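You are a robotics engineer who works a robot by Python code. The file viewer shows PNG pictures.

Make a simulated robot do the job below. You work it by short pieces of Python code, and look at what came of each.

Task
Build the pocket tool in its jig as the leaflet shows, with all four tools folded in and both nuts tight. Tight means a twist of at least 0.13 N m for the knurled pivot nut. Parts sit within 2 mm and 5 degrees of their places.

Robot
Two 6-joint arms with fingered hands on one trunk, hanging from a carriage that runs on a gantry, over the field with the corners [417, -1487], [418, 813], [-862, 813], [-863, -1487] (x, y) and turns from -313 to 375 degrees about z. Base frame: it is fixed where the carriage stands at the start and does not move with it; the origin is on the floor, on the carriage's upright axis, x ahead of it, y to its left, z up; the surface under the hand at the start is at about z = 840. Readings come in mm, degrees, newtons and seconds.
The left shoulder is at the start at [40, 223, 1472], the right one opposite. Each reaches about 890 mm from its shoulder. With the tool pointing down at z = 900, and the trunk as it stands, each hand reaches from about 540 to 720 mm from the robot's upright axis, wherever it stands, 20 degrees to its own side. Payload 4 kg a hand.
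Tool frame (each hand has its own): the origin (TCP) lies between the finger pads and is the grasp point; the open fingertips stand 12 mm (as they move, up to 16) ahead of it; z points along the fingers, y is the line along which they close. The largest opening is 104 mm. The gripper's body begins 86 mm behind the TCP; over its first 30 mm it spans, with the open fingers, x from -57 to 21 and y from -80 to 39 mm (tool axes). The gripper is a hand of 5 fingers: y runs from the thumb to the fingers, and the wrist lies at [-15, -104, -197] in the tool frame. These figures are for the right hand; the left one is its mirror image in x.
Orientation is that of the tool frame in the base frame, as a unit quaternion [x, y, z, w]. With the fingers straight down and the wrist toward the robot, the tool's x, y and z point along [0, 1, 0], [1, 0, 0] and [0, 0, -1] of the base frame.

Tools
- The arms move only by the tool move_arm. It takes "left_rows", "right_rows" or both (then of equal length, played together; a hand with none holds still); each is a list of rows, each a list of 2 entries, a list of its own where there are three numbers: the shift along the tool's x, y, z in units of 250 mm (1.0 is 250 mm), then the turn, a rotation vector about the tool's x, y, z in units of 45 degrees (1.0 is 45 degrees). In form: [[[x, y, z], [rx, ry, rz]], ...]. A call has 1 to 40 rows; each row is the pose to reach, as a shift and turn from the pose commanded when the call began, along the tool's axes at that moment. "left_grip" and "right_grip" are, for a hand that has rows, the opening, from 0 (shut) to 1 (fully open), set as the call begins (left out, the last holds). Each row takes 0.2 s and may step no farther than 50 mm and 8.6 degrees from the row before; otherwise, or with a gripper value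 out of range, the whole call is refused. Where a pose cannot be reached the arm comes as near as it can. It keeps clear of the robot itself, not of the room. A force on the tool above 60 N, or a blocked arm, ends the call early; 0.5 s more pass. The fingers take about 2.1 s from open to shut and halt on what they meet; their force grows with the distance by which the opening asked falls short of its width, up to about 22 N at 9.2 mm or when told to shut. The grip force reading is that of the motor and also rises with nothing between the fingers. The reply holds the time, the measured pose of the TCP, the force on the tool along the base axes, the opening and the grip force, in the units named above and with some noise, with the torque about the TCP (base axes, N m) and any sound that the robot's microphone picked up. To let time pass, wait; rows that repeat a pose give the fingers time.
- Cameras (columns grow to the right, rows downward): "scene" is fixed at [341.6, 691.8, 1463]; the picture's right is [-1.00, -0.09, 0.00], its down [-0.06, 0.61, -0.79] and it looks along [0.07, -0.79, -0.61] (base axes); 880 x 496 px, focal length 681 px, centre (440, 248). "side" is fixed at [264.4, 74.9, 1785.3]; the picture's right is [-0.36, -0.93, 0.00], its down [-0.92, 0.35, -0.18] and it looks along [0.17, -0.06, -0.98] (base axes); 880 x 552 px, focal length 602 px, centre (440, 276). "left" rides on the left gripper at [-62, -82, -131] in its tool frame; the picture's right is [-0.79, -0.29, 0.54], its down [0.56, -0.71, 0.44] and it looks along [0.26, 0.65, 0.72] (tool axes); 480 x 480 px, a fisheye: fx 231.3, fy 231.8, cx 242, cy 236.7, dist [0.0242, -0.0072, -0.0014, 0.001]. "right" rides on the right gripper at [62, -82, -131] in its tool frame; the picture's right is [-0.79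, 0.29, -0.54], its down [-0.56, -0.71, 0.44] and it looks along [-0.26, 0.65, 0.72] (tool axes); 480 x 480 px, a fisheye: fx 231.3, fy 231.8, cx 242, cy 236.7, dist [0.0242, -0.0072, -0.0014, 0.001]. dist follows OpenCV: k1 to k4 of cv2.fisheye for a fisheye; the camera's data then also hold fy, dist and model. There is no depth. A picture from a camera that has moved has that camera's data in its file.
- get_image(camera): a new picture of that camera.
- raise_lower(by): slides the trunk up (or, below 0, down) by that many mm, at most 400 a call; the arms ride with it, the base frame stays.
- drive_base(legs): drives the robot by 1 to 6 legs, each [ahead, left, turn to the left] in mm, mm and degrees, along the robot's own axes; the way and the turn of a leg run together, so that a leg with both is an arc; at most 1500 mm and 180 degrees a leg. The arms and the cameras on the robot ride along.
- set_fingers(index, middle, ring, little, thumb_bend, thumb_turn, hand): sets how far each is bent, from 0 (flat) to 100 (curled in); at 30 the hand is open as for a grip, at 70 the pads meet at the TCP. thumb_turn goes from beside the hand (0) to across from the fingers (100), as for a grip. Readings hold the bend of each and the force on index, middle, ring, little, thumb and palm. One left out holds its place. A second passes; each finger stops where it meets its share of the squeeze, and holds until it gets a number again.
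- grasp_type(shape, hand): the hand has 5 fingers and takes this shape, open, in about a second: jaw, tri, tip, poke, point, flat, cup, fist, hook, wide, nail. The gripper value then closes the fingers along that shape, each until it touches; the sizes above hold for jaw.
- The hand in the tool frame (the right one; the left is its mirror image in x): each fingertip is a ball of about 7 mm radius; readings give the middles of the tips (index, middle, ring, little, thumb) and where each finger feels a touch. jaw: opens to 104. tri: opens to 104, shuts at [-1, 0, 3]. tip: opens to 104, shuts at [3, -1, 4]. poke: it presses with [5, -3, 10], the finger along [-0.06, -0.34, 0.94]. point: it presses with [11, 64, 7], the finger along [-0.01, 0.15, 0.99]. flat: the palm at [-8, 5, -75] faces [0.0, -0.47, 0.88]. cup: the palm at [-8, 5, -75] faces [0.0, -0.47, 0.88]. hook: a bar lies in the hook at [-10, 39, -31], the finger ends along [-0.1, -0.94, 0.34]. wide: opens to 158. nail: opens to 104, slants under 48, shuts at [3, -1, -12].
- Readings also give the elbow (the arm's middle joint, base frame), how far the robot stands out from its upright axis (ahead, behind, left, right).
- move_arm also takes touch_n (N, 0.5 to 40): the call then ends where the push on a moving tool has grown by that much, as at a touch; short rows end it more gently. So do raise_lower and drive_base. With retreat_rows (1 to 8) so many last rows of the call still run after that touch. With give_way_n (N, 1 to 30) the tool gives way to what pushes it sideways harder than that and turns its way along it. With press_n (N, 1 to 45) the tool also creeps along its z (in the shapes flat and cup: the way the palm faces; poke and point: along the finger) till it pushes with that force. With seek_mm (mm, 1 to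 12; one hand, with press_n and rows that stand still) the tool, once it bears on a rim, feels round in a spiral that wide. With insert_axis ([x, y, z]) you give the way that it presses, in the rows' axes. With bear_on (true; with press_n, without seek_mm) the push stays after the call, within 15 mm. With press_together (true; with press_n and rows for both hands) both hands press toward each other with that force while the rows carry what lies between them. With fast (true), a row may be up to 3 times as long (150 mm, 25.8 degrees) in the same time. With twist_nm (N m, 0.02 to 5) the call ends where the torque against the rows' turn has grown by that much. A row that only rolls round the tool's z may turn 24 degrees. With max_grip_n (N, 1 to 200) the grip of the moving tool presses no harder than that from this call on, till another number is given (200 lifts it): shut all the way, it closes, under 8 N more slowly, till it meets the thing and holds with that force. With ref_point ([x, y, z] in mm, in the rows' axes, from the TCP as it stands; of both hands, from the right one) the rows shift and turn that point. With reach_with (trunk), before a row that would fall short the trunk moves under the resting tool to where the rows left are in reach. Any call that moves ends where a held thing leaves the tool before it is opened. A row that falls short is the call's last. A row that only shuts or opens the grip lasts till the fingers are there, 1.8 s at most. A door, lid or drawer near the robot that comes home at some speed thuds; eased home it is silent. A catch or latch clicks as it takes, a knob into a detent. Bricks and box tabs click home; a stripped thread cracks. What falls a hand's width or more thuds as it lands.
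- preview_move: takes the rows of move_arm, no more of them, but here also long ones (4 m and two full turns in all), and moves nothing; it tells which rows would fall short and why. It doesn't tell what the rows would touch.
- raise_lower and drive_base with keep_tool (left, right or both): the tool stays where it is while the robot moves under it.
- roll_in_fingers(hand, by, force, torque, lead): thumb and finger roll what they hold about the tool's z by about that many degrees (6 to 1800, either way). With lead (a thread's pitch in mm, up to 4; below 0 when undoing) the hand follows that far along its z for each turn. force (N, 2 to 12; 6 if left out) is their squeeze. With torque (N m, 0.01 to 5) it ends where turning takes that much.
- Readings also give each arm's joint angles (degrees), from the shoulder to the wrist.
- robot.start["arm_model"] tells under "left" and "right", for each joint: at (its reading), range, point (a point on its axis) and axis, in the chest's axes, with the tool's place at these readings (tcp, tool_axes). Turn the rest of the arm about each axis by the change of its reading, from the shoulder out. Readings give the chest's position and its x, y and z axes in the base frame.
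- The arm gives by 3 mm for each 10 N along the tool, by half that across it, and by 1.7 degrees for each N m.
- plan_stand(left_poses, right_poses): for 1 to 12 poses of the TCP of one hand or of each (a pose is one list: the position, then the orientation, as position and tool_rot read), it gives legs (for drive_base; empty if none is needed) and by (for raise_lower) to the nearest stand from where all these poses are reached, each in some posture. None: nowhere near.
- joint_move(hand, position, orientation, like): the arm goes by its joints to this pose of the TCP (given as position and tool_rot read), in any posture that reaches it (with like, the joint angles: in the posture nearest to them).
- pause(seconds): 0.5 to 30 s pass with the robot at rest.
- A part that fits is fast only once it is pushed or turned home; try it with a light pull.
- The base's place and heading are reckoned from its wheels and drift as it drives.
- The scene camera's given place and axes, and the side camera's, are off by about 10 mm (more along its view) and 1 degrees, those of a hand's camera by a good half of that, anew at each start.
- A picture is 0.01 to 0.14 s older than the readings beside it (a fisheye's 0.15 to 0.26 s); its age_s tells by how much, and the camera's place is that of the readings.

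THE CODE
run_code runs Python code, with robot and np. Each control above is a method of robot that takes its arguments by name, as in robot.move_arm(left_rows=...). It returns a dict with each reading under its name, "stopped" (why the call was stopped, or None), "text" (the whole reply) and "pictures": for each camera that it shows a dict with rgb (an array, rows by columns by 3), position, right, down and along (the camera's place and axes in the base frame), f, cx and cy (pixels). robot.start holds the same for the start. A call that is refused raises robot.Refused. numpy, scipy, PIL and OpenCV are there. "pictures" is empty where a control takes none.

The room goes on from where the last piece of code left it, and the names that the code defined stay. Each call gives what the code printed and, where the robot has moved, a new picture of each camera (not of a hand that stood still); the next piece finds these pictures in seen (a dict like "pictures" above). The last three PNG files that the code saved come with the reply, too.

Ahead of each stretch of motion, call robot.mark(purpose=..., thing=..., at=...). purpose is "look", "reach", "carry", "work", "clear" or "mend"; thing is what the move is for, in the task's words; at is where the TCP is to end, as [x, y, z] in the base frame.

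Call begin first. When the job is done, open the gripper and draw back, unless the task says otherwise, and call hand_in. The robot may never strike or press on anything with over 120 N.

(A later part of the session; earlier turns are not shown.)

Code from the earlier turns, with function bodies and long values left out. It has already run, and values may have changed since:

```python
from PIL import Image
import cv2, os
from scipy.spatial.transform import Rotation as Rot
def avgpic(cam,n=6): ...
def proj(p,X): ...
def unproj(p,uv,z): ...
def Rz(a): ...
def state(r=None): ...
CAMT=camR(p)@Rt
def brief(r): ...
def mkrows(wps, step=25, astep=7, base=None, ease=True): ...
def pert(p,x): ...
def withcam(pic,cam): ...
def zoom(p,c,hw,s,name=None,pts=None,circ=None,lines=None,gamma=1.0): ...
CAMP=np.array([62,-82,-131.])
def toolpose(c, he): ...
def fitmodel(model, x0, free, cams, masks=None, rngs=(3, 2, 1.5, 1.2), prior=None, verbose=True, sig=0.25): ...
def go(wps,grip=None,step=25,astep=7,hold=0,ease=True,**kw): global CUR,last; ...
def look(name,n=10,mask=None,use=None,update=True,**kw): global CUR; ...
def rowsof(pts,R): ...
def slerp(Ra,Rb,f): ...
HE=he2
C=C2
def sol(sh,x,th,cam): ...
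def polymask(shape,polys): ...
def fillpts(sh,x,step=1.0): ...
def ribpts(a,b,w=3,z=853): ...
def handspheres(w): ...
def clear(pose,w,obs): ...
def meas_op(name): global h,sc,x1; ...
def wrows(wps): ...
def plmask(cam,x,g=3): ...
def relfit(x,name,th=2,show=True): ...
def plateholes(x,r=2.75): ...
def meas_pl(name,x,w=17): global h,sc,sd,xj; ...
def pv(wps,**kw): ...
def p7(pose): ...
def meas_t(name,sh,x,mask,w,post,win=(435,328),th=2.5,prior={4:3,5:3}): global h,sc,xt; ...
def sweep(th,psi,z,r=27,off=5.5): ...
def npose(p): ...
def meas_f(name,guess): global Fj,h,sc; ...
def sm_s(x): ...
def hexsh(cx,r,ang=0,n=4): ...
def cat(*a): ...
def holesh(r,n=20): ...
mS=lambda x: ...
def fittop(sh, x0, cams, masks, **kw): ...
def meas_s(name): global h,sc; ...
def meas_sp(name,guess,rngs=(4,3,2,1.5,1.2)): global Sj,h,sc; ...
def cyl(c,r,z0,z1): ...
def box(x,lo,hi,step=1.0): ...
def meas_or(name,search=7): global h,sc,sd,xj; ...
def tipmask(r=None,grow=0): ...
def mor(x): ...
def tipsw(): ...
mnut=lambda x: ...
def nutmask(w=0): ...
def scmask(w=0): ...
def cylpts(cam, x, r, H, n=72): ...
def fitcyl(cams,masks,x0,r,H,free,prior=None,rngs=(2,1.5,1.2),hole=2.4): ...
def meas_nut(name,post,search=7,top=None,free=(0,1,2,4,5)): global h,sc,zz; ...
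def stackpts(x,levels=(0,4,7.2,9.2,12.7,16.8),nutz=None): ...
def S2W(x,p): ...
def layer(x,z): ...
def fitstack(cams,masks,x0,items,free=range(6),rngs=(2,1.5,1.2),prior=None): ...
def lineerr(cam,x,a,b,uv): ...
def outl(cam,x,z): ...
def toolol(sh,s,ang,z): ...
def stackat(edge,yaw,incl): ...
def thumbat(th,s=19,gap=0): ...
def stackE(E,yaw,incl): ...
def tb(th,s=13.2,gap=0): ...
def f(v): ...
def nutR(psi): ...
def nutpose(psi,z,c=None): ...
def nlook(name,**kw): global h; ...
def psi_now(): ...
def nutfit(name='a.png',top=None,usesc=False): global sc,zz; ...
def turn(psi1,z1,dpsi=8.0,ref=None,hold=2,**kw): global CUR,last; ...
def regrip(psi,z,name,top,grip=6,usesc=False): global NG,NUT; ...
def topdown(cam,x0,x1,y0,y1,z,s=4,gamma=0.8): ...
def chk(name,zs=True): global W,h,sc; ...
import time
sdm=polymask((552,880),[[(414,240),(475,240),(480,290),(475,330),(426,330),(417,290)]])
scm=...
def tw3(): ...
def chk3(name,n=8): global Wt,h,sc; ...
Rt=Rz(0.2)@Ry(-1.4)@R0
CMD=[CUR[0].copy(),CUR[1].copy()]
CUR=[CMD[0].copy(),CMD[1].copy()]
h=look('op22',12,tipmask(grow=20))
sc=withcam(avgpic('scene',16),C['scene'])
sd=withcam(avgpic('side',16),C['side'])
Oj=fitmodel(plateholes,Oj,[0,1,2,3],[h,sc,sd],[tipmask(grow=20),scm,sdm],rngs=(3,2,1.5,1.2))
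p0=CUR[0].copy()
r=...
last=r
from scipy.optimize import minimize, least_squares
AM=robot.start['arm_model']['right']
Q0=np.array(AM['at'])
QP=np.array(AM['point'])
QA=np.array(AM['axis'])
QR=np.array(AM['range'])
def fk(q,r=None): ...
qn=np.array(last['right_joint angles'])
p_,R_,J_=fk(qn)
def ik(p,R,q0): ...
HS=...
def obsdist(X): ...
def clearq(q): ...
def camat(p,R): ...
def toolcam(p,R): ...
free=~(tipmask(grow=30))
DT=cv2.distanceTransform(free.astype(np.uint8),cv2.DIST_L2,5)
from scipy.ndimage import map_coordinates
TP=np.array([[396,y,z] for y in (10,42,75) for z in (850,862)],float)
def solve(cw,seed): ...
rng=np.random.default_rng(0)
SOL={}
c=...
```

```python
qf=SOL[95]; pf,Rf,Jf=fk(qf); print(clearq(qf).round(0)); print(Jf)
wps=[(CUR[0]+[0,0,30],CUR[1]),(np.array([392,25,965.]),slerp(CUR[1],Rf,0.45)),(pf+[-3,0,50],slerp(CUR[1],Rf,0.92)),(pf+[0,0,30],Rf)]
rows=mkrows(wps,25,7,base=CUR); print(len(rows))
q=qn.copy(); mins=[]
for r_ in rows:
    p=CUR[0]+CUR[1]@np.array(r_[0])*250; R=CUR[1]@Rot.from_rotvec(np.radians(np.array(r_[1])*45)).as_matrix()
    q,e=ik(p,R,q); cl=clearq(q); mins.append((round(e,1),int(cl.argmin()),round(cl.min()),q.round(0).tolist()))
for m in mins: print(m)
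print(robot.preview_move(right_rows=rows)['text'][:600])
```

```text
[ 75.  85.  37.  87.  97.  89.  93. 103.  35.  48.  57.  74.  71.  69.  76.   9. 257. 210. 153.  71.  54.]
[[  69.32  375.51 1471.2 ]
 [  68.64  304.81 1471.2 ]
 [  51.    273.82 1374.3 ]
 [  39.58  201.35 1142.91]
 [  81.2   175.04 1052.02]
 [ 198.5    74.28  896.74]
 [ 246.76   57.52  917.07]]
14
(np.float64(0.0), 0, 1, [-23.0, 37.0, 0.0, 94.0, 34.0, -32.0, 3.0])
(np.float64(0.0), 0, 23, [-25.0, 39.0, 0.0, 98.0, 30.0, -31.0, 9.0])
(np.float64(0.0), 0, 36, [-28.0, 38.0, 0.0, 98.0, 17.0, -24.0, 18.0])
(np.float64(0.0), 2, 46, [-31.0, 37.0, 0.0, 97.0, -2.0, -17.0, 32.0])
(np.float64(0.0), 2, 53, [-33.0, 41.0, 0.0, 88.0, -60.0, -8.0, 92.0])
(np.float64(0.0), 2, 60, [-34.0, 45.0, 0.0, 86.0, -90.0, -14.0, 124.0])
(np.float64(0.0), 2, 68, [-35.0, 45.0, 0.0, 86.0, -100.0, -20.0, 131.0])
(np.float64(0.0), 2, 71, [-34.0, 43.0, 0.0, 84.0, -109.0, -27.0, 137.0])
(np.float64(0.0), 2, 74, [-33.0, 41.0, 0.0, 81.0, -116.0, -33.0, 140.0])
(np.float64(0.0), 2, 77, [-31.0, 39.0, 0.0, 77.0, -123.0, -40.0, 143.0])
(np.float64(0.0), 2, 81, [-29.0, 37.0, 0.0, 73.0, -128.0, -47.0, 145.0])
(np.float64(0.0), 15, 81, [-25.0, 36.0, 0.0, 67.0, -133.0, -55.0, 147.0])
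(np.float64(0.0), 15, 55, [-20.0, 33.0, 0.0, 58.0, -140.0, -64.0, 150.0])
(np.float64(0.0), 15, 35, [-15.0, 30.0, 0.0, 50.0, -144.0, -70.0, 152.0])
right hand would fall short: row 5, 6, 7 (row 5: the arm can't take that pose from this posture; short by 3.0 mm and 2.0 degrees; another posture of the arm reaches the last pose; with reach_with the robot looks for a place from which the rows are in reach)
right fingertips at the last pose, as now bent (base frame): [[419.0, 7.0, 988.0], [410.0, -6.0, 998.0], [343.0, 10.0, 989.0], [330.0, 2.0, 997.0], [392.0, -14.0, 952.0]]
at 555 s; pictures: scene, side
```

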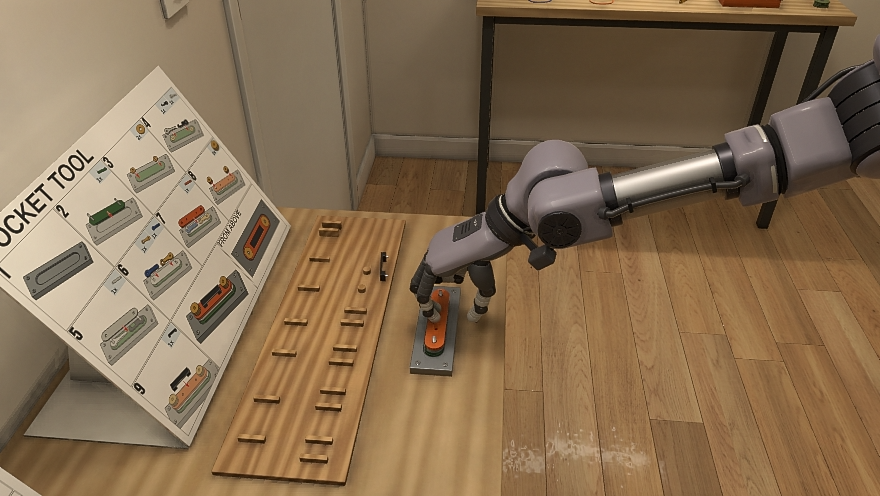

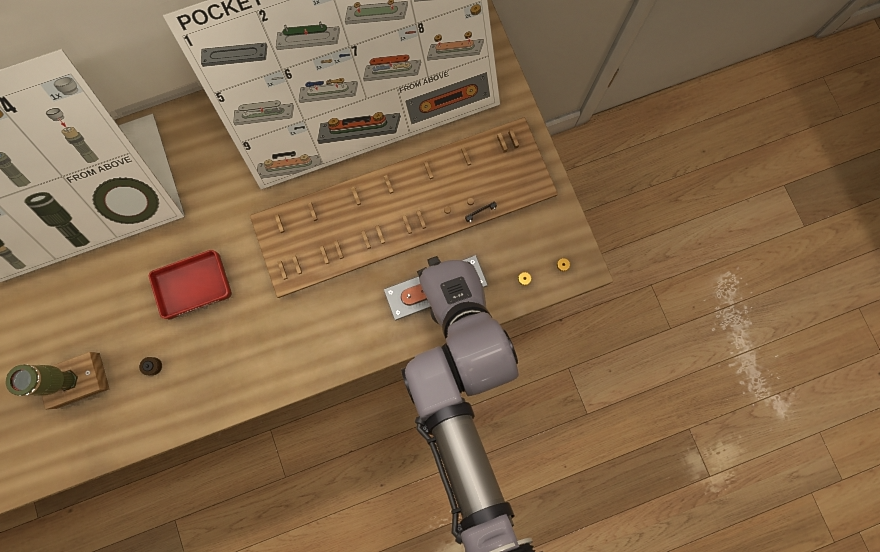

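```python
qa,_=ik(CUR[0]+[0,0,45],CUR[1],qn); qb,_=ik(pf+[0,0,30],Rf,qf); print(qa,qb)
dP=CUR[0]-fk(qn)[0]
wps=[(CUR[0]+[0,0,14],CUR[1]),(CUR[0]+[0,0,38],CUR[1])]
n=16; w=np.ones(n); w[0]=w[-1]=0.5; S=np.cumsum(w)/w.sum()
for s in S:
    q=qa+(qb-qa)*s; p,R,J=fk(q); cl=clearq(q); print(round(s,2),p,int(cl.argmin()),round(cl.min())); wps.append((p+dP,R))
rows=wrows(wps)
st=[(np.linalg.norm(b[0]-a[0]),np.degrees(Rot.from_matrix(b[1]@a[1].T).magnitude())) for a,b in zip(wps[:-1],wps[1:])]; print(np.max(st,0))
print(robot.preview_move(right_rows=rows)['text'][:400])
```

```text
[-26.2   41.86   0.   100.16  31.75 -33.52  11.1 ] [-16.77  19.78   0.    65.23  33.31  61.9  -42.39]
0.03 [391.66  42.35 919.46] 0 34
0.1 [403.85  40.14 917.86] 2 29
0.17 [414.81  37.31 917.48] 2 24
0.23 [424.38  33.92 918.23] 2 22
0.3 [432.42  30.05 920.01] 2 22
0.37 [438.78  25.82 922.72] 2 23
0.43 [443.36  21.33 926.25] 2 25
0.5 [446.06  16.73 930.48] 2 29
0.57 [446.79  12.17 935.3 ] 2 33
0.63 [445.51   7.79 940.6 ] 2 37
0.7 [442.19   3.78 946.26] 2 42
0.77 [436.81   0.3  952.18] 8 45
0.83 [429.4   -2.47 958.25] 8 48
0.9 [420.    -4.36 964.37] 15 44
0.97 [408.67  -5.22 970.44] 15 38
1.0 [402.31  -5.2  973.44] 15 35
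[24.    5.95]
every row is in reach
right fingertips at the last pose, as now bent (base frame): [[419.0, 6.0, 989.0], [410.0, -7.0, 999.0], [343.0, 9.0, 990.0], [330.0, 1.0, 998.0], [392.0, -15.0, 953.0]]
at 555 s; pictures: scene, side
```

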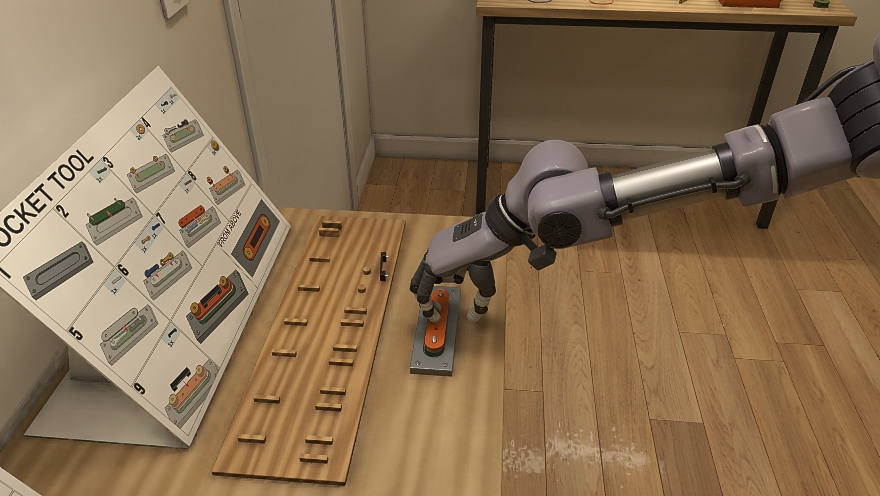

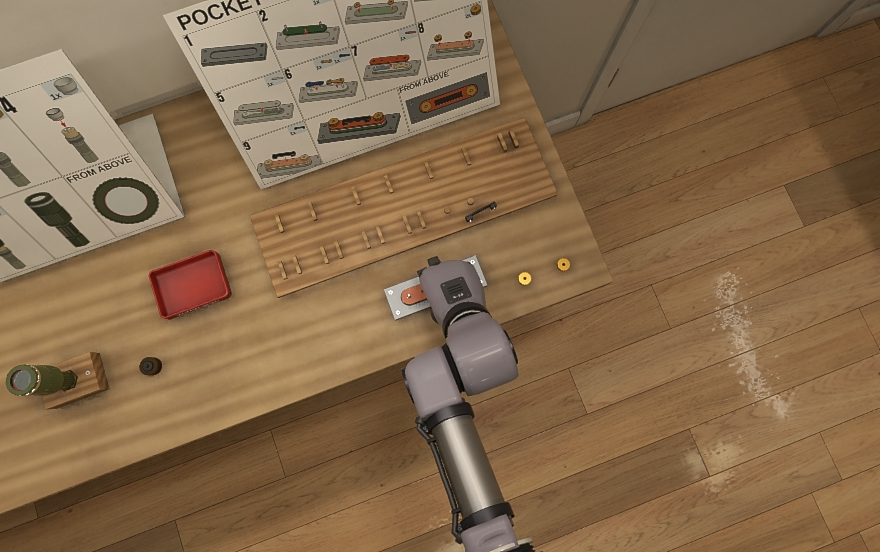

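```python
robot.mark(purpose='look',thing='the four tools inside the pocket tool',at=(pf+[0,0,30]).round().tolist())
PATH=list(wps)
last=robot.move_arm(right_rows=wrows(wps+[wps[-1]]*2)); brief(last); CUR=[wps[-1][0].copy(),wps[-1][1].copy()]
h=avgpic('right',24); print(h['position'])
u=proj(h,[396,42,856]); print(u)
zoom(h,u,(90,90),6,'a.png',gamma=0.6)
```

```text
t 559.0 pos [399.6  -3.8 974.2] rpy [-73.26 -55.86  36.43] F [0.7, 0.0, 0.1] [-0.09, -0.08, 0.14] T [-0.01, 0.02, -0.04] w 33.7 gf 0.1 ff [0.0, 0.0, 0.1, 0.1, 0.0, 0.0] stopped None
   tips [8.2, 24.0, 4.4] [-0.5, -25.0, 2.9] q [-17.3, 19.8, 0.0, 65.6, 33.4, 61.9, -42.2]
   >> right joints allow a turn about the tool's z of: [180.0, -60.0]
[292.   94.1 895.2]
[ 41.26 314.07]
at 559 s; pictures: scene, right, side, a.png
```

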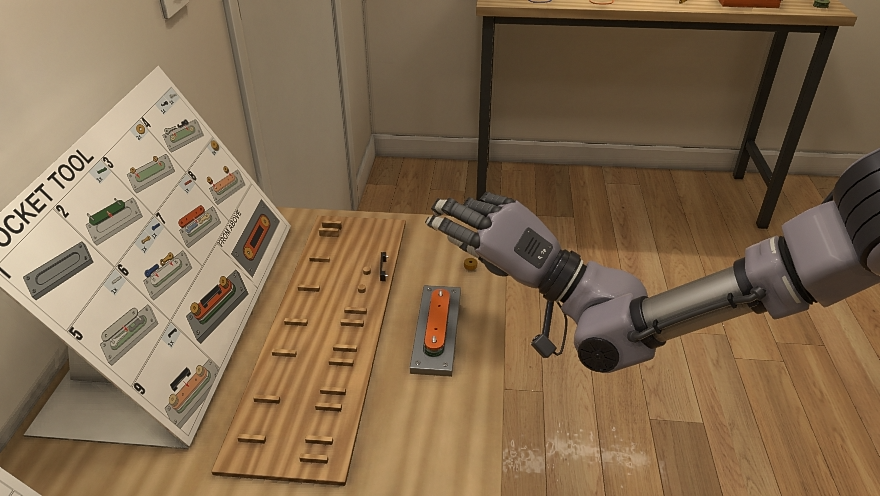

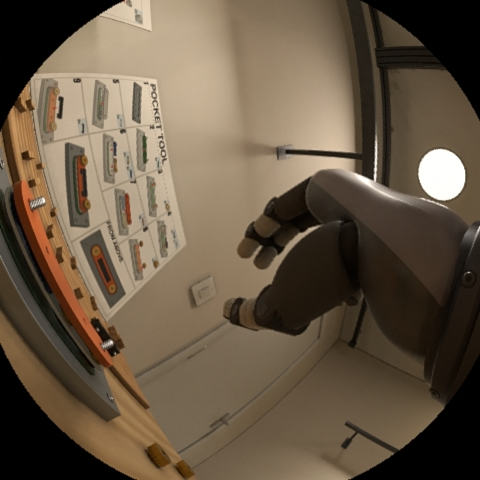

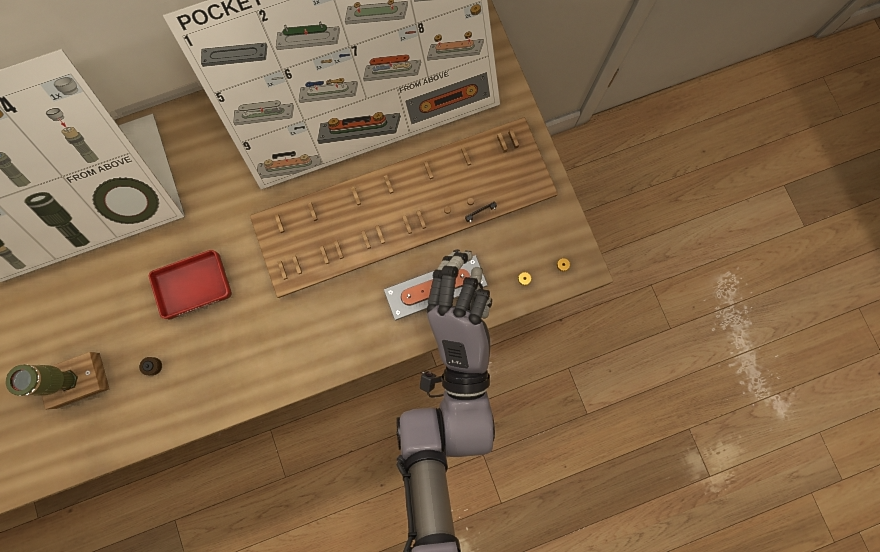

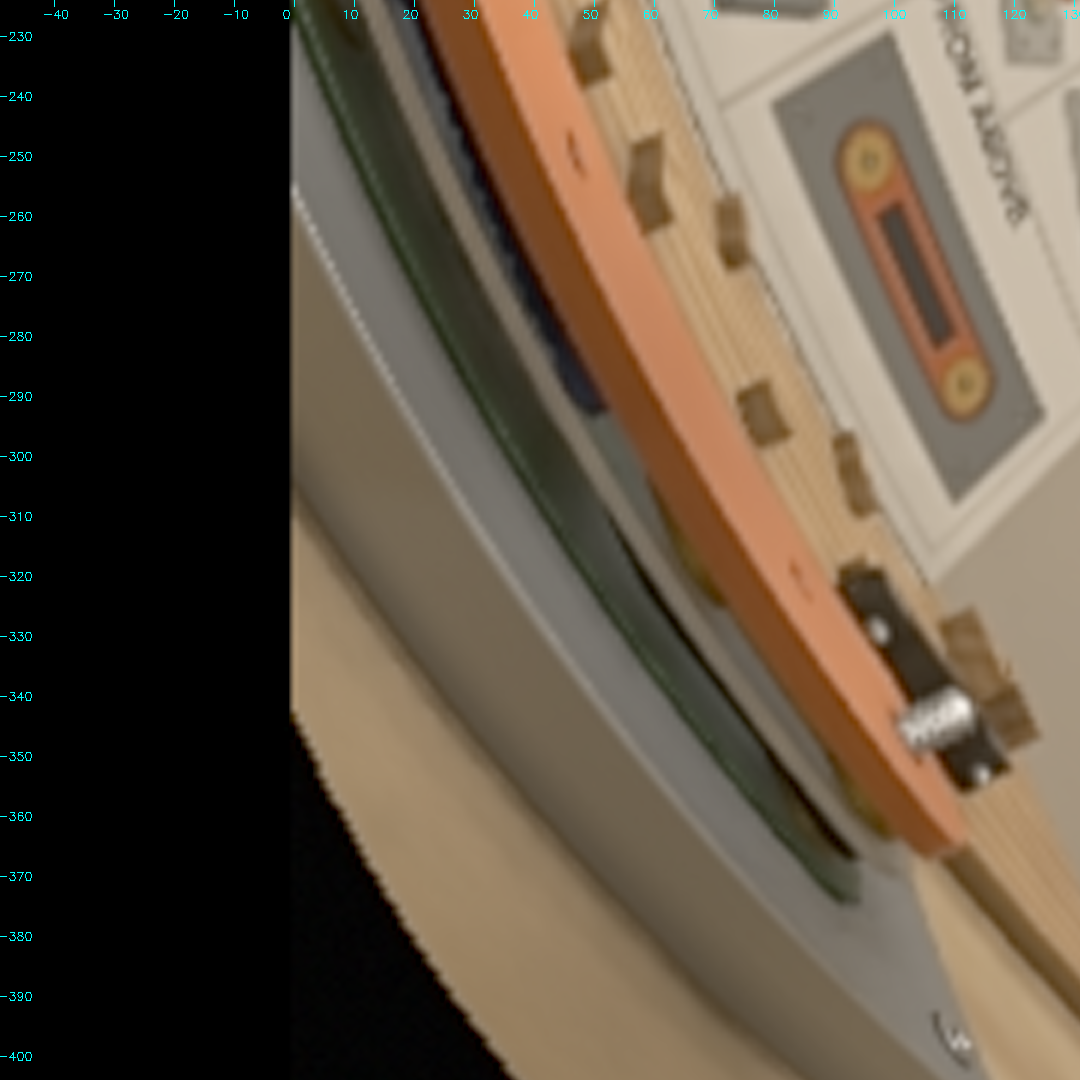

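```python
def sideimg(cam,x,y0,y1,z0,z1,s=10,gamma=0.55,gain=1.0):
    ys=np.arange(y1,y0,-1/s); zs=np.arange(z1,z0,-1/s); Yg,Zg=np.meshgrid(ys,zs)
    U=proj(cam,np.c_[np.full(Yg.size,x),Yg.ravel(),Zg.ravel()]).reshape(*Yg.shape,2).astype(np.float32)
    im=cv2.remap(cam['f32'].astype(np.float32),U[...,0],U[...,1],cv2.INTER_CUBIC); im=(np.clip(im*gain/255,0,1)**gamma*255).astype(np.uint8).copy()
    for y in range(int(np.ceil(y0/10)*10),int(y1),10): u=int((y1-y)*s); cv2.line(im,(u,0),(u,6),(0,255,255),1); cv2.putText(im,str(y),(u-10,18),0,0.4,(0,255,255),1)
    for z in range(int(np.ceil(z0/5)*5),int(z1),5): v=int((z1-z)*s); cv2.line(im,(0,v),(6,v),(0,255,255),1); cv2.putText(im,str(z),(8,v+4),0,0.4,(0,255,255),1)
    return im
SV={}; SV['a']=pert(avgpic('right',48),HE); print(SV['a']['position'])
sc=withcam(avgpic('scene',16),C['scene']); sd=withcam(avgpic('side',16),C['side'])
go([(CUR[0]+[0,0,-30],CUR[1])],step=8,hold=2,touch_n=4)
SV['b']=pert(avgpic('right',64),HE); print(SV['b']['position'])
Image.fromarray(np.vstack([sideimg(SV[k],396.2,-25,110,840,880) for k in 'ab'])).save('a.png')
```

```text
[291.6   95.44 890.4 ]
t 560.9 pos [402.   -4.8 944.3] rpy [-73.03 -55.87  36.39] F [-0.3, 0.2, 0.4] [0.25, 0.07, -0.41] T [-0.02, -0.03, -0.01] w 33.7 gf 0.0 ff [0.1, 0.0, 0.1, 0.0, 0.0, 0.0] stopped None
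   tips [8.2, 24.0, 4.4] [-0.5, -25.0, 2.9] q [-10.3, 17.6, 0.0, 50.8, 28.1, 68.6, -36.8]
   >> right joints allow a turn about the tool's z of: [180.0, -70.0]
[293.91  95.14 860.3 ]
at 561 s; pictures: scene, right, side, a.png
```

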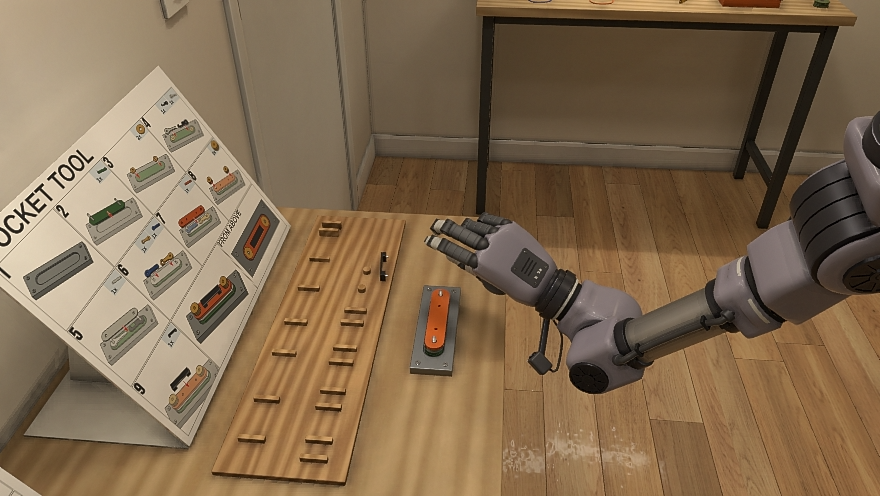

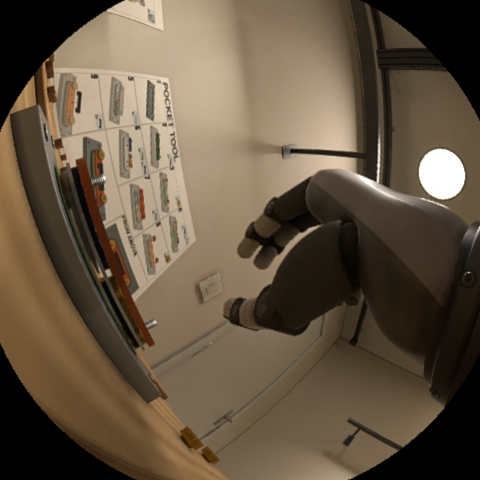

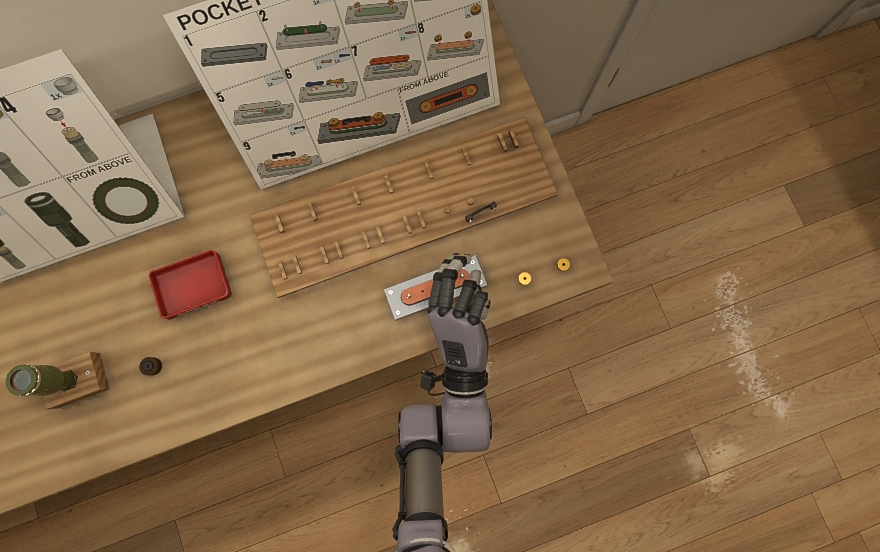

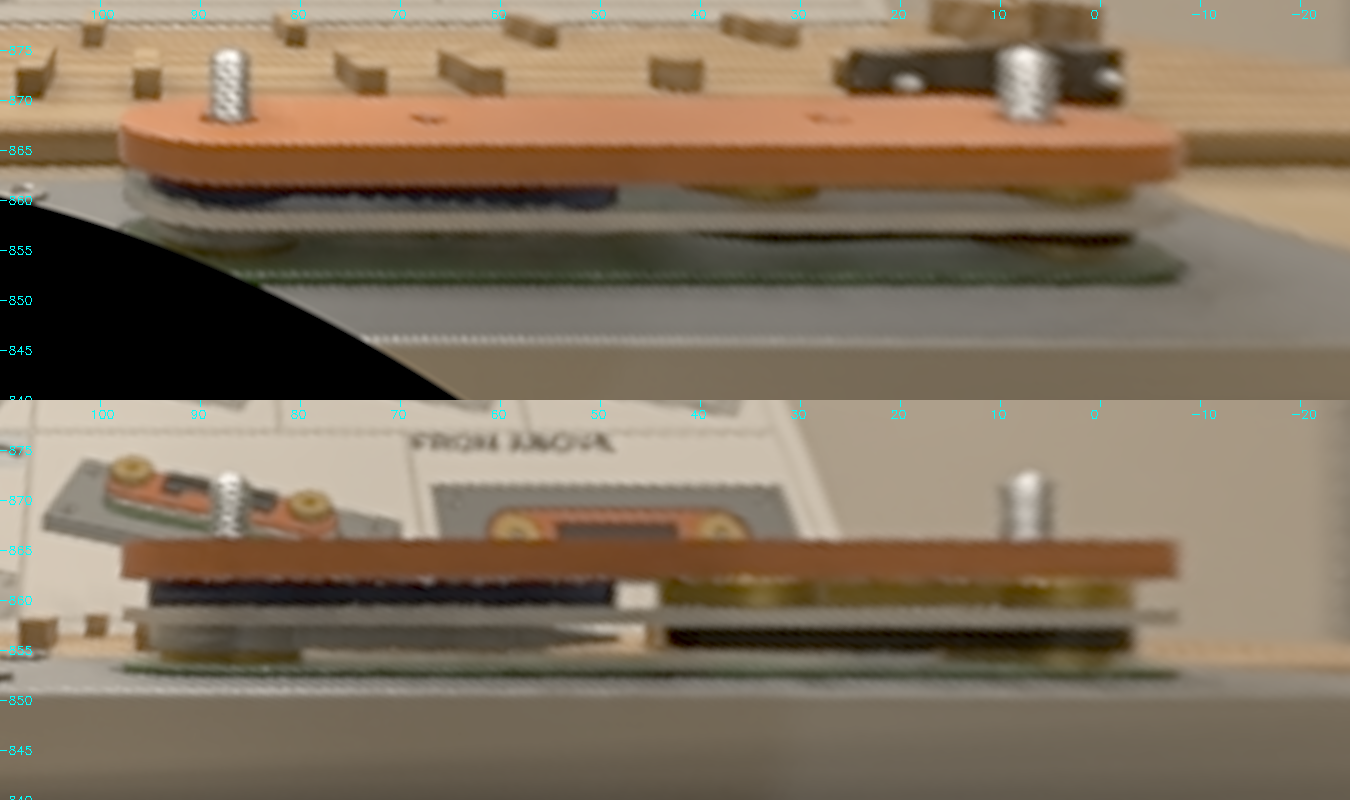

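```python
Image.fromarray(np.vstack([sideimg(SV['a'],396.2,38,100,848,870,s=22,gamma=0.6,gain=1.8),sideimg(SV['b'],396.2,38,100,848,870,s=22,gamma=0.6,gain=1.8)])).save('a.png')
Image.fromarray(np.vstack([sideimg(SV['a'],396.2,-10,52,848,870,s=22,gamma=0.6,gain=1.8),sideimg(SV['b'],396.2,-10,52,848,870,s=22,gamma=0.6,gain=1.8)])).save('b.png')
sm=polymask((496,880),[[(0,0),(1,0),(1,1)]]); sdm2=polymask((552,880),[[(428,240),(500,240),(500,340),(428,340)]])
sc=withcam(avgpic('scene',24),C['scene']); sd=withcam(avgpic('side',24),C['side'])
Oj=fitmodel(plateholes,Oj,[0,1,3],[sc,sd],[sm,sdm2],rngs=(3,2,1.5,1.2))
def prof(cam,z0,z1,y0,y1,x=396.2,s=20):
    ys=np.arange(y0,y1,1/s); zs=np.linspace(z0,z1,9); Yg,Zg=np.meshgrid(ys,zs)
    U=proj(cam,np.c_[np.full(Yg.size,x),Yg.ravel(),Zg.ravel()]).reshape(*Yg.shape,2).astype(np.float32)
    return ys,cv2.remap(cam['f32'].astype(np.float32),U[...,0],U[...,1],cv2.INTER_CUBIC).mean(0)
def edgeat(cam,z0,z1,y,w=1.6):
    ys,P=prof(cam,z0,z1,y-w,y+w); a=P[:6].mean(0); b=P[-6:].mean(0); f=(P-a)@(b-a)/((b-a)@(b-a)); return round(float(ys[-1]-f.mean()*(ys[-1]-ys[0])),2)
cb=SV['b']
E={'oL':edgeat(cb,863,865.5,97.7),'oR':edgeat(cb,863,865.5,-7.8),'fB':edgeat(cb,860,861.5,95.0),'sB':edgeat(cb,860,861.5,-3.2),'fT':edgeat(cb,860,861.5,48.6),'sT':edgeat(cb,860,861.5,43.9),'oT':edgeat(cb,855.7,856.8,43.3),'oB':edgeat(cb,855.7,856.8,-3.2)}
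print(E)
```

```text
fit [406.84  41.9  865.09  90.18   0.     0.    88.14  11.96] sd [0.05 0.13 0.09] [(202, 0.19), (84, 0.36)]
{'oL': 97.88, 'oR': -7.74, 'fB': 95.19, 'sB': -3.32, 'fT': 48.25, 'sT': 44.35, 'oT': 43.38, 'oB': -3.42}
at 561 s; pictures: a.png, b.png
```

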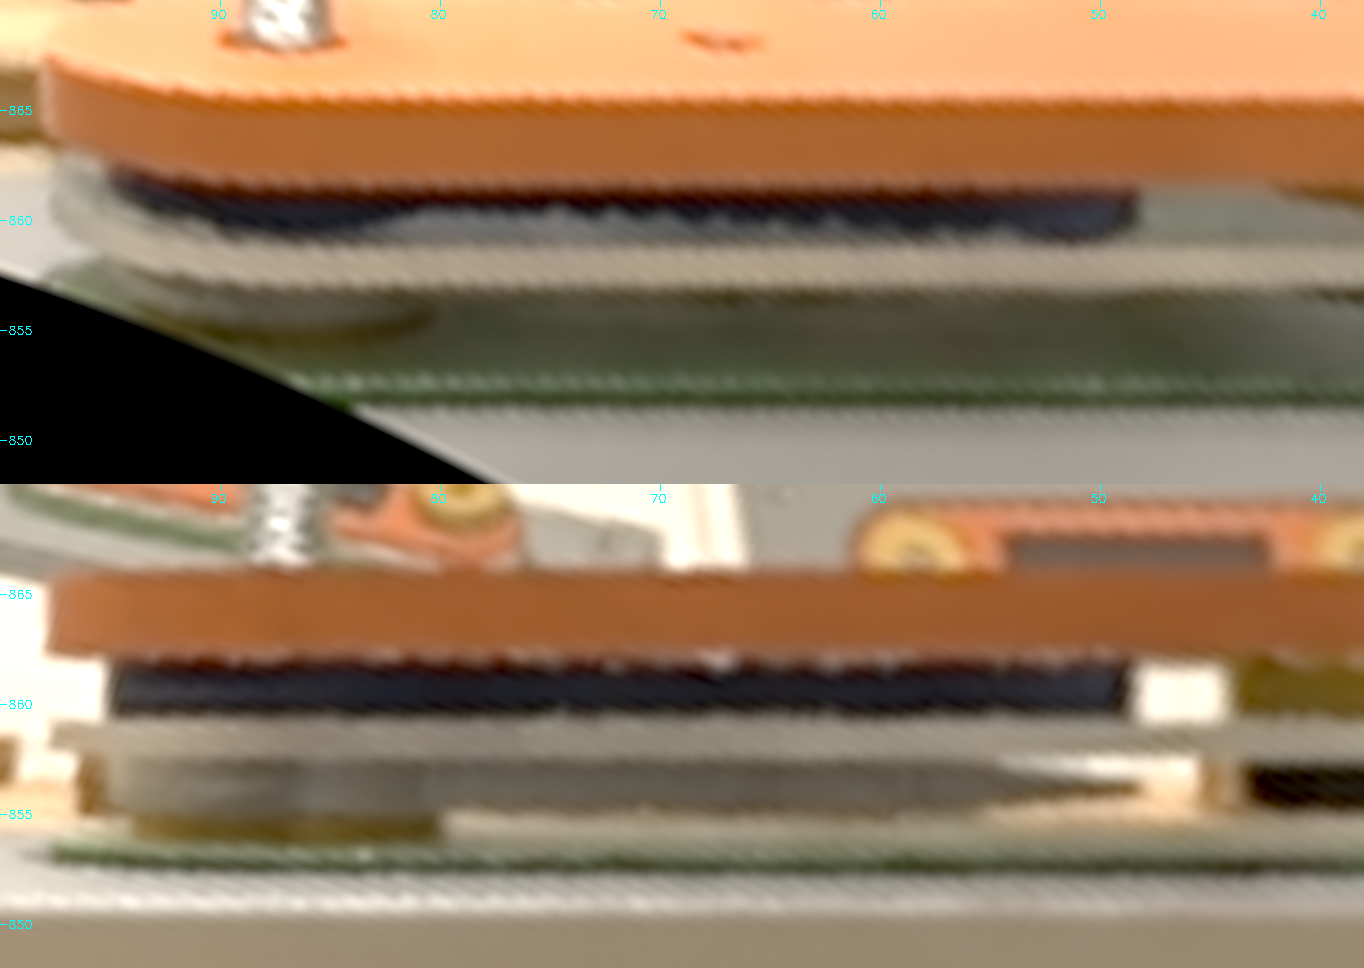

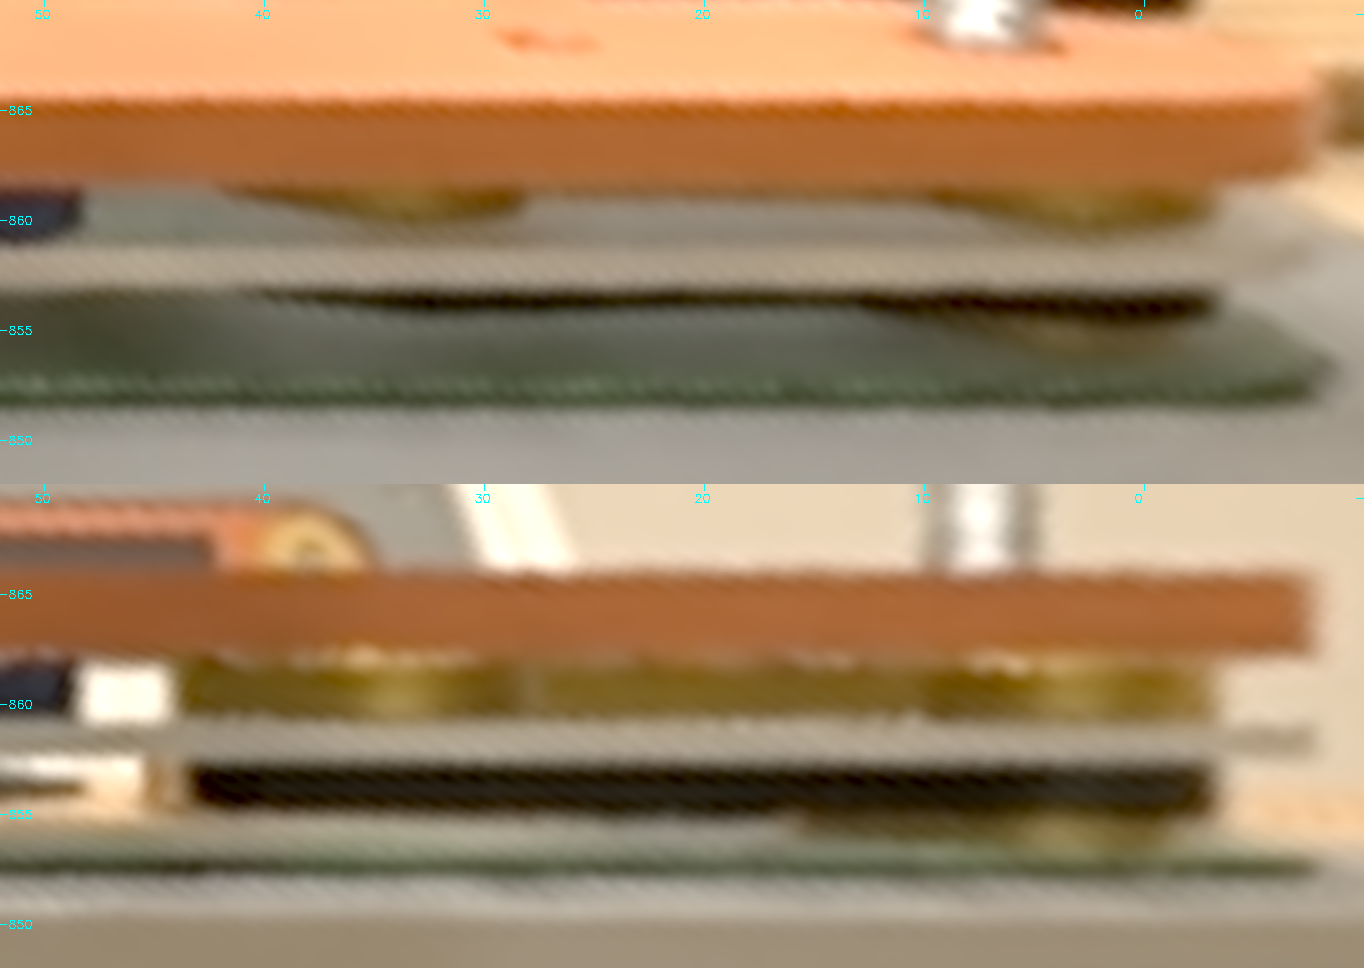

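```python
qc=np.array(last['right_joint angles']); dP=CUR[0]-fk(qc)[0]
cpos=SV['b']['position']; best=None
for yaw in (20,30,40):
    Rn=Rz(yaw)@CUR[1]; pn=np.array([294,-5,858.5])+Rz(yaw)@(CUR[0]-cpos)
    q,e=ik(pn-dP,Rn,qc); c=toolcam(pn,Rn); print(yaw,q,round(e,2),clearq(q).round(0).min(),proj(c,[[396,-12,856],[396,42,856],[396,98,856]]).round(0).tolist(),pn)
```

```text
20 [  8.23  25.88   0.    12.3    5.4   84.65 -10.06] 14.68 30.0 [[100.0, 267.0], [64.0, 146.0], [55.0, 54.0]] [430.55 -62.96 942.71]
30 [ 9.07 26.66  0.   10.55 -2.95 88.35 -6.04] 18.49 37.0 [[119.0, 307.0], [74.0, 189.0], [58.0, 99.0]] [438.54 -38.36 942.71]
40 [  9.99  27.43   0.     8.85 -11.15  92.61  -2.93] 21.56 43.0 [[139.0, 345.0], [87.0, 231.0], [64.0, 144.0]] [442.14 -12.76 942.71]
at 561 s; pictures: none, as the robot has not moved
```

```python
qn=qc.copy()
cost,q2=solve(np.array([295,0,856.]),SOL[-10][[0,1,3,4,5,6]]); p2,R2,_=fk(q2); c=toolcam(p2,R2); print(cost,q2,c['position'],proj(c,[[396,-12,856],[396,42,856],[396,98,856]]).round(0).tolist())
print('now',toolcam(*fk(qc)[:2])['position'])
wps=[]; n=9; w=np.ones(n); w[0]=w[-1]=0.5
for s in np.cumsum(w)/w.sum():
    q=qc+(q2-qc)*s; p,R,J=fk(q); cl=clearq(q); cp=toolcam(p,R)['position']; 
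    corr=np.array([295+0*s,cp[1],857+6*np.sin(np.pi*s)-s])-cp
    print(round(s,2),cp,int(cl.argmin()),round(cl.min())); wps.append((p+dP+corr,R))
print(robot.preview_move(right_rows=wrows(wps))['text'][:300])
```

```text
69.12049356168721 [  5.18  23.69   0.    14.58  -8.85  96.75 -53.71] [293.44   0.04 857.44] [[63.0, 272.0], [113.0, 155.0], [166.0, 77.0]]
now [293.67  95.14 858.67]
0.06 [294.11  87.37 856.72] 15 9
0.19 [294.85  72.35 853.81] 15 6
0.31 [295.4   58.19 852.1 ] 15 5
0.44 [295.74  45.   851.42] 15 4
0.56 [295.82  32.89 851.64] 15 4
0.69 [295.6   21.94 852.6 ] 15 5
0.81 [295.04  12.22 854.17] 15 6
0.94 [294.09   3.77 856.24] 15 8
1.0 [293.44   0.04 857.44] 15 9
every row is in reach
right fingertips at the last pose, as now bent (base frame): [[432.0, 41.0, 972.0], [426.0, 36.0, 989.0], [358.0, 24.0, 981.0], [347.0, 20.0, 994.0], [415.0, -6.0, 964.0]]
at 561 s; pictures: scene, side
```

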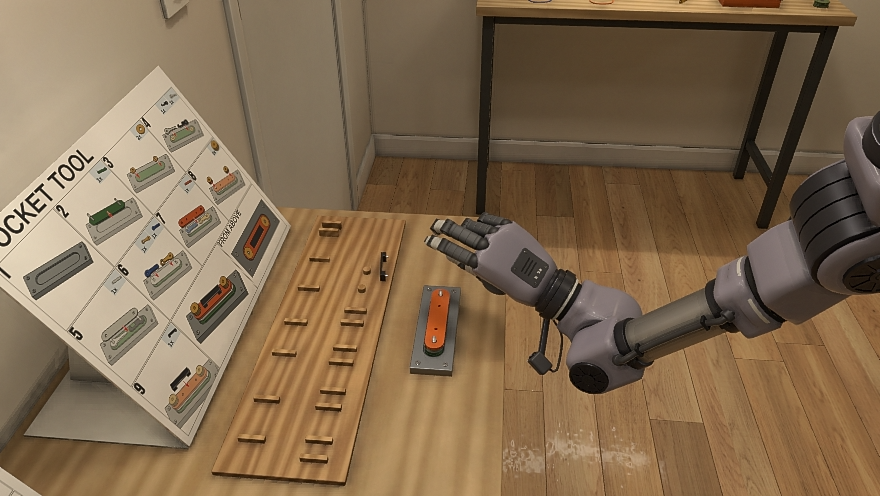

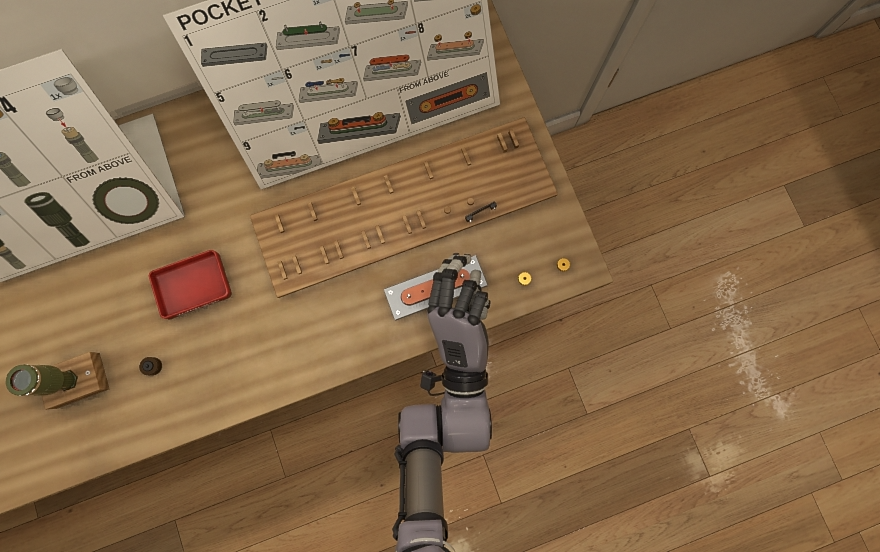

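```python
def qway(s):
    q=qc+(q2-qc)*s; p,R,J=fk(q); cp=toolcam(p,R)['position']; return (p+dP+np.array([294.5-cp[0],0,857.5-cp[2]]),R)
robot.mark(purpose='look',thing='the four tools inside the pocket tool',at=qway(1)[0].round().tolist())
for nm,ss in (('c',(0.06,0.18,0.3,0.39,0.44,0.44,0.44)),('d',(0.5,0.62,0.75,0.87,0.96,1,1,1))):
    wps=[qway(s) for s in ss]
    last=robot.move_arm(right_rows=wrows(wps)); brief(last); CUR=[wps[-1][0].copy(),wps[-1][1].copy()]
    SV[nm]=pert(avgpic('right',64),HE); print(SV[nm]['position'])
Image.fromarray(np.vstack([sideimg(SV[k],394.9,-20,105,848,876,s=11,gain=1.5,gamma=0.6) for k in 'bcd'])).save('a.png')
Image.fromarray(np.vstack([sideimg(SV[k],394.9,20,66,851,866,s=28,gain=1.5,gamma=0.6) for k in 'bcd'])).save('b.png')
```

```text
t 562.6 pos [414.9  -4.9 969.7] rpy [-93.5  -38.66  57.75] F [-0.5, 0.6, -0.1] [0.21, 0.02, 0.18] T [-0.02, 0.02, 0.0] w 33.7 gf 0.0 ff [0.0, 0.0, 0.1, 0.0, 0.0, 0.0] stopped None
   tips [8.2, 24.0, 4.4] [-0.5, -25.0, 2.9] q [-6.0, 20.8, 0.0, 39.9, 13.1, 78.4, -44.4]
   >> right joints allow a turn about the tool's z of: [10.0, -60.0]
[295.04  44.9  859.07]
t 564.3 pos [419.2  19.2 972.6] rpy [-102.14  -18.8    73.43] F [0.0, 0.2, -0.9] [-0.15, 0.2, -0.09] T [-0.01, 0.01, 0.02] w 33.7 gf 0.0 ff [0.0, 0.1, 0.0, 0.0, 0.1, 0.0] stopped None
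   tips [8.2, 24.0, 4.4] [-0.5, -25.0, 2.9] q [5.2, 23.6, 0.0, 14.7, -8.6, 96.6, -53.4]
   >> right joints allow a turn about the tool's z of: [0.0, -70.0]
[294.25   0.16 860.55]
at 564 s; pictures: scene, right, side, a.png, b.png
```

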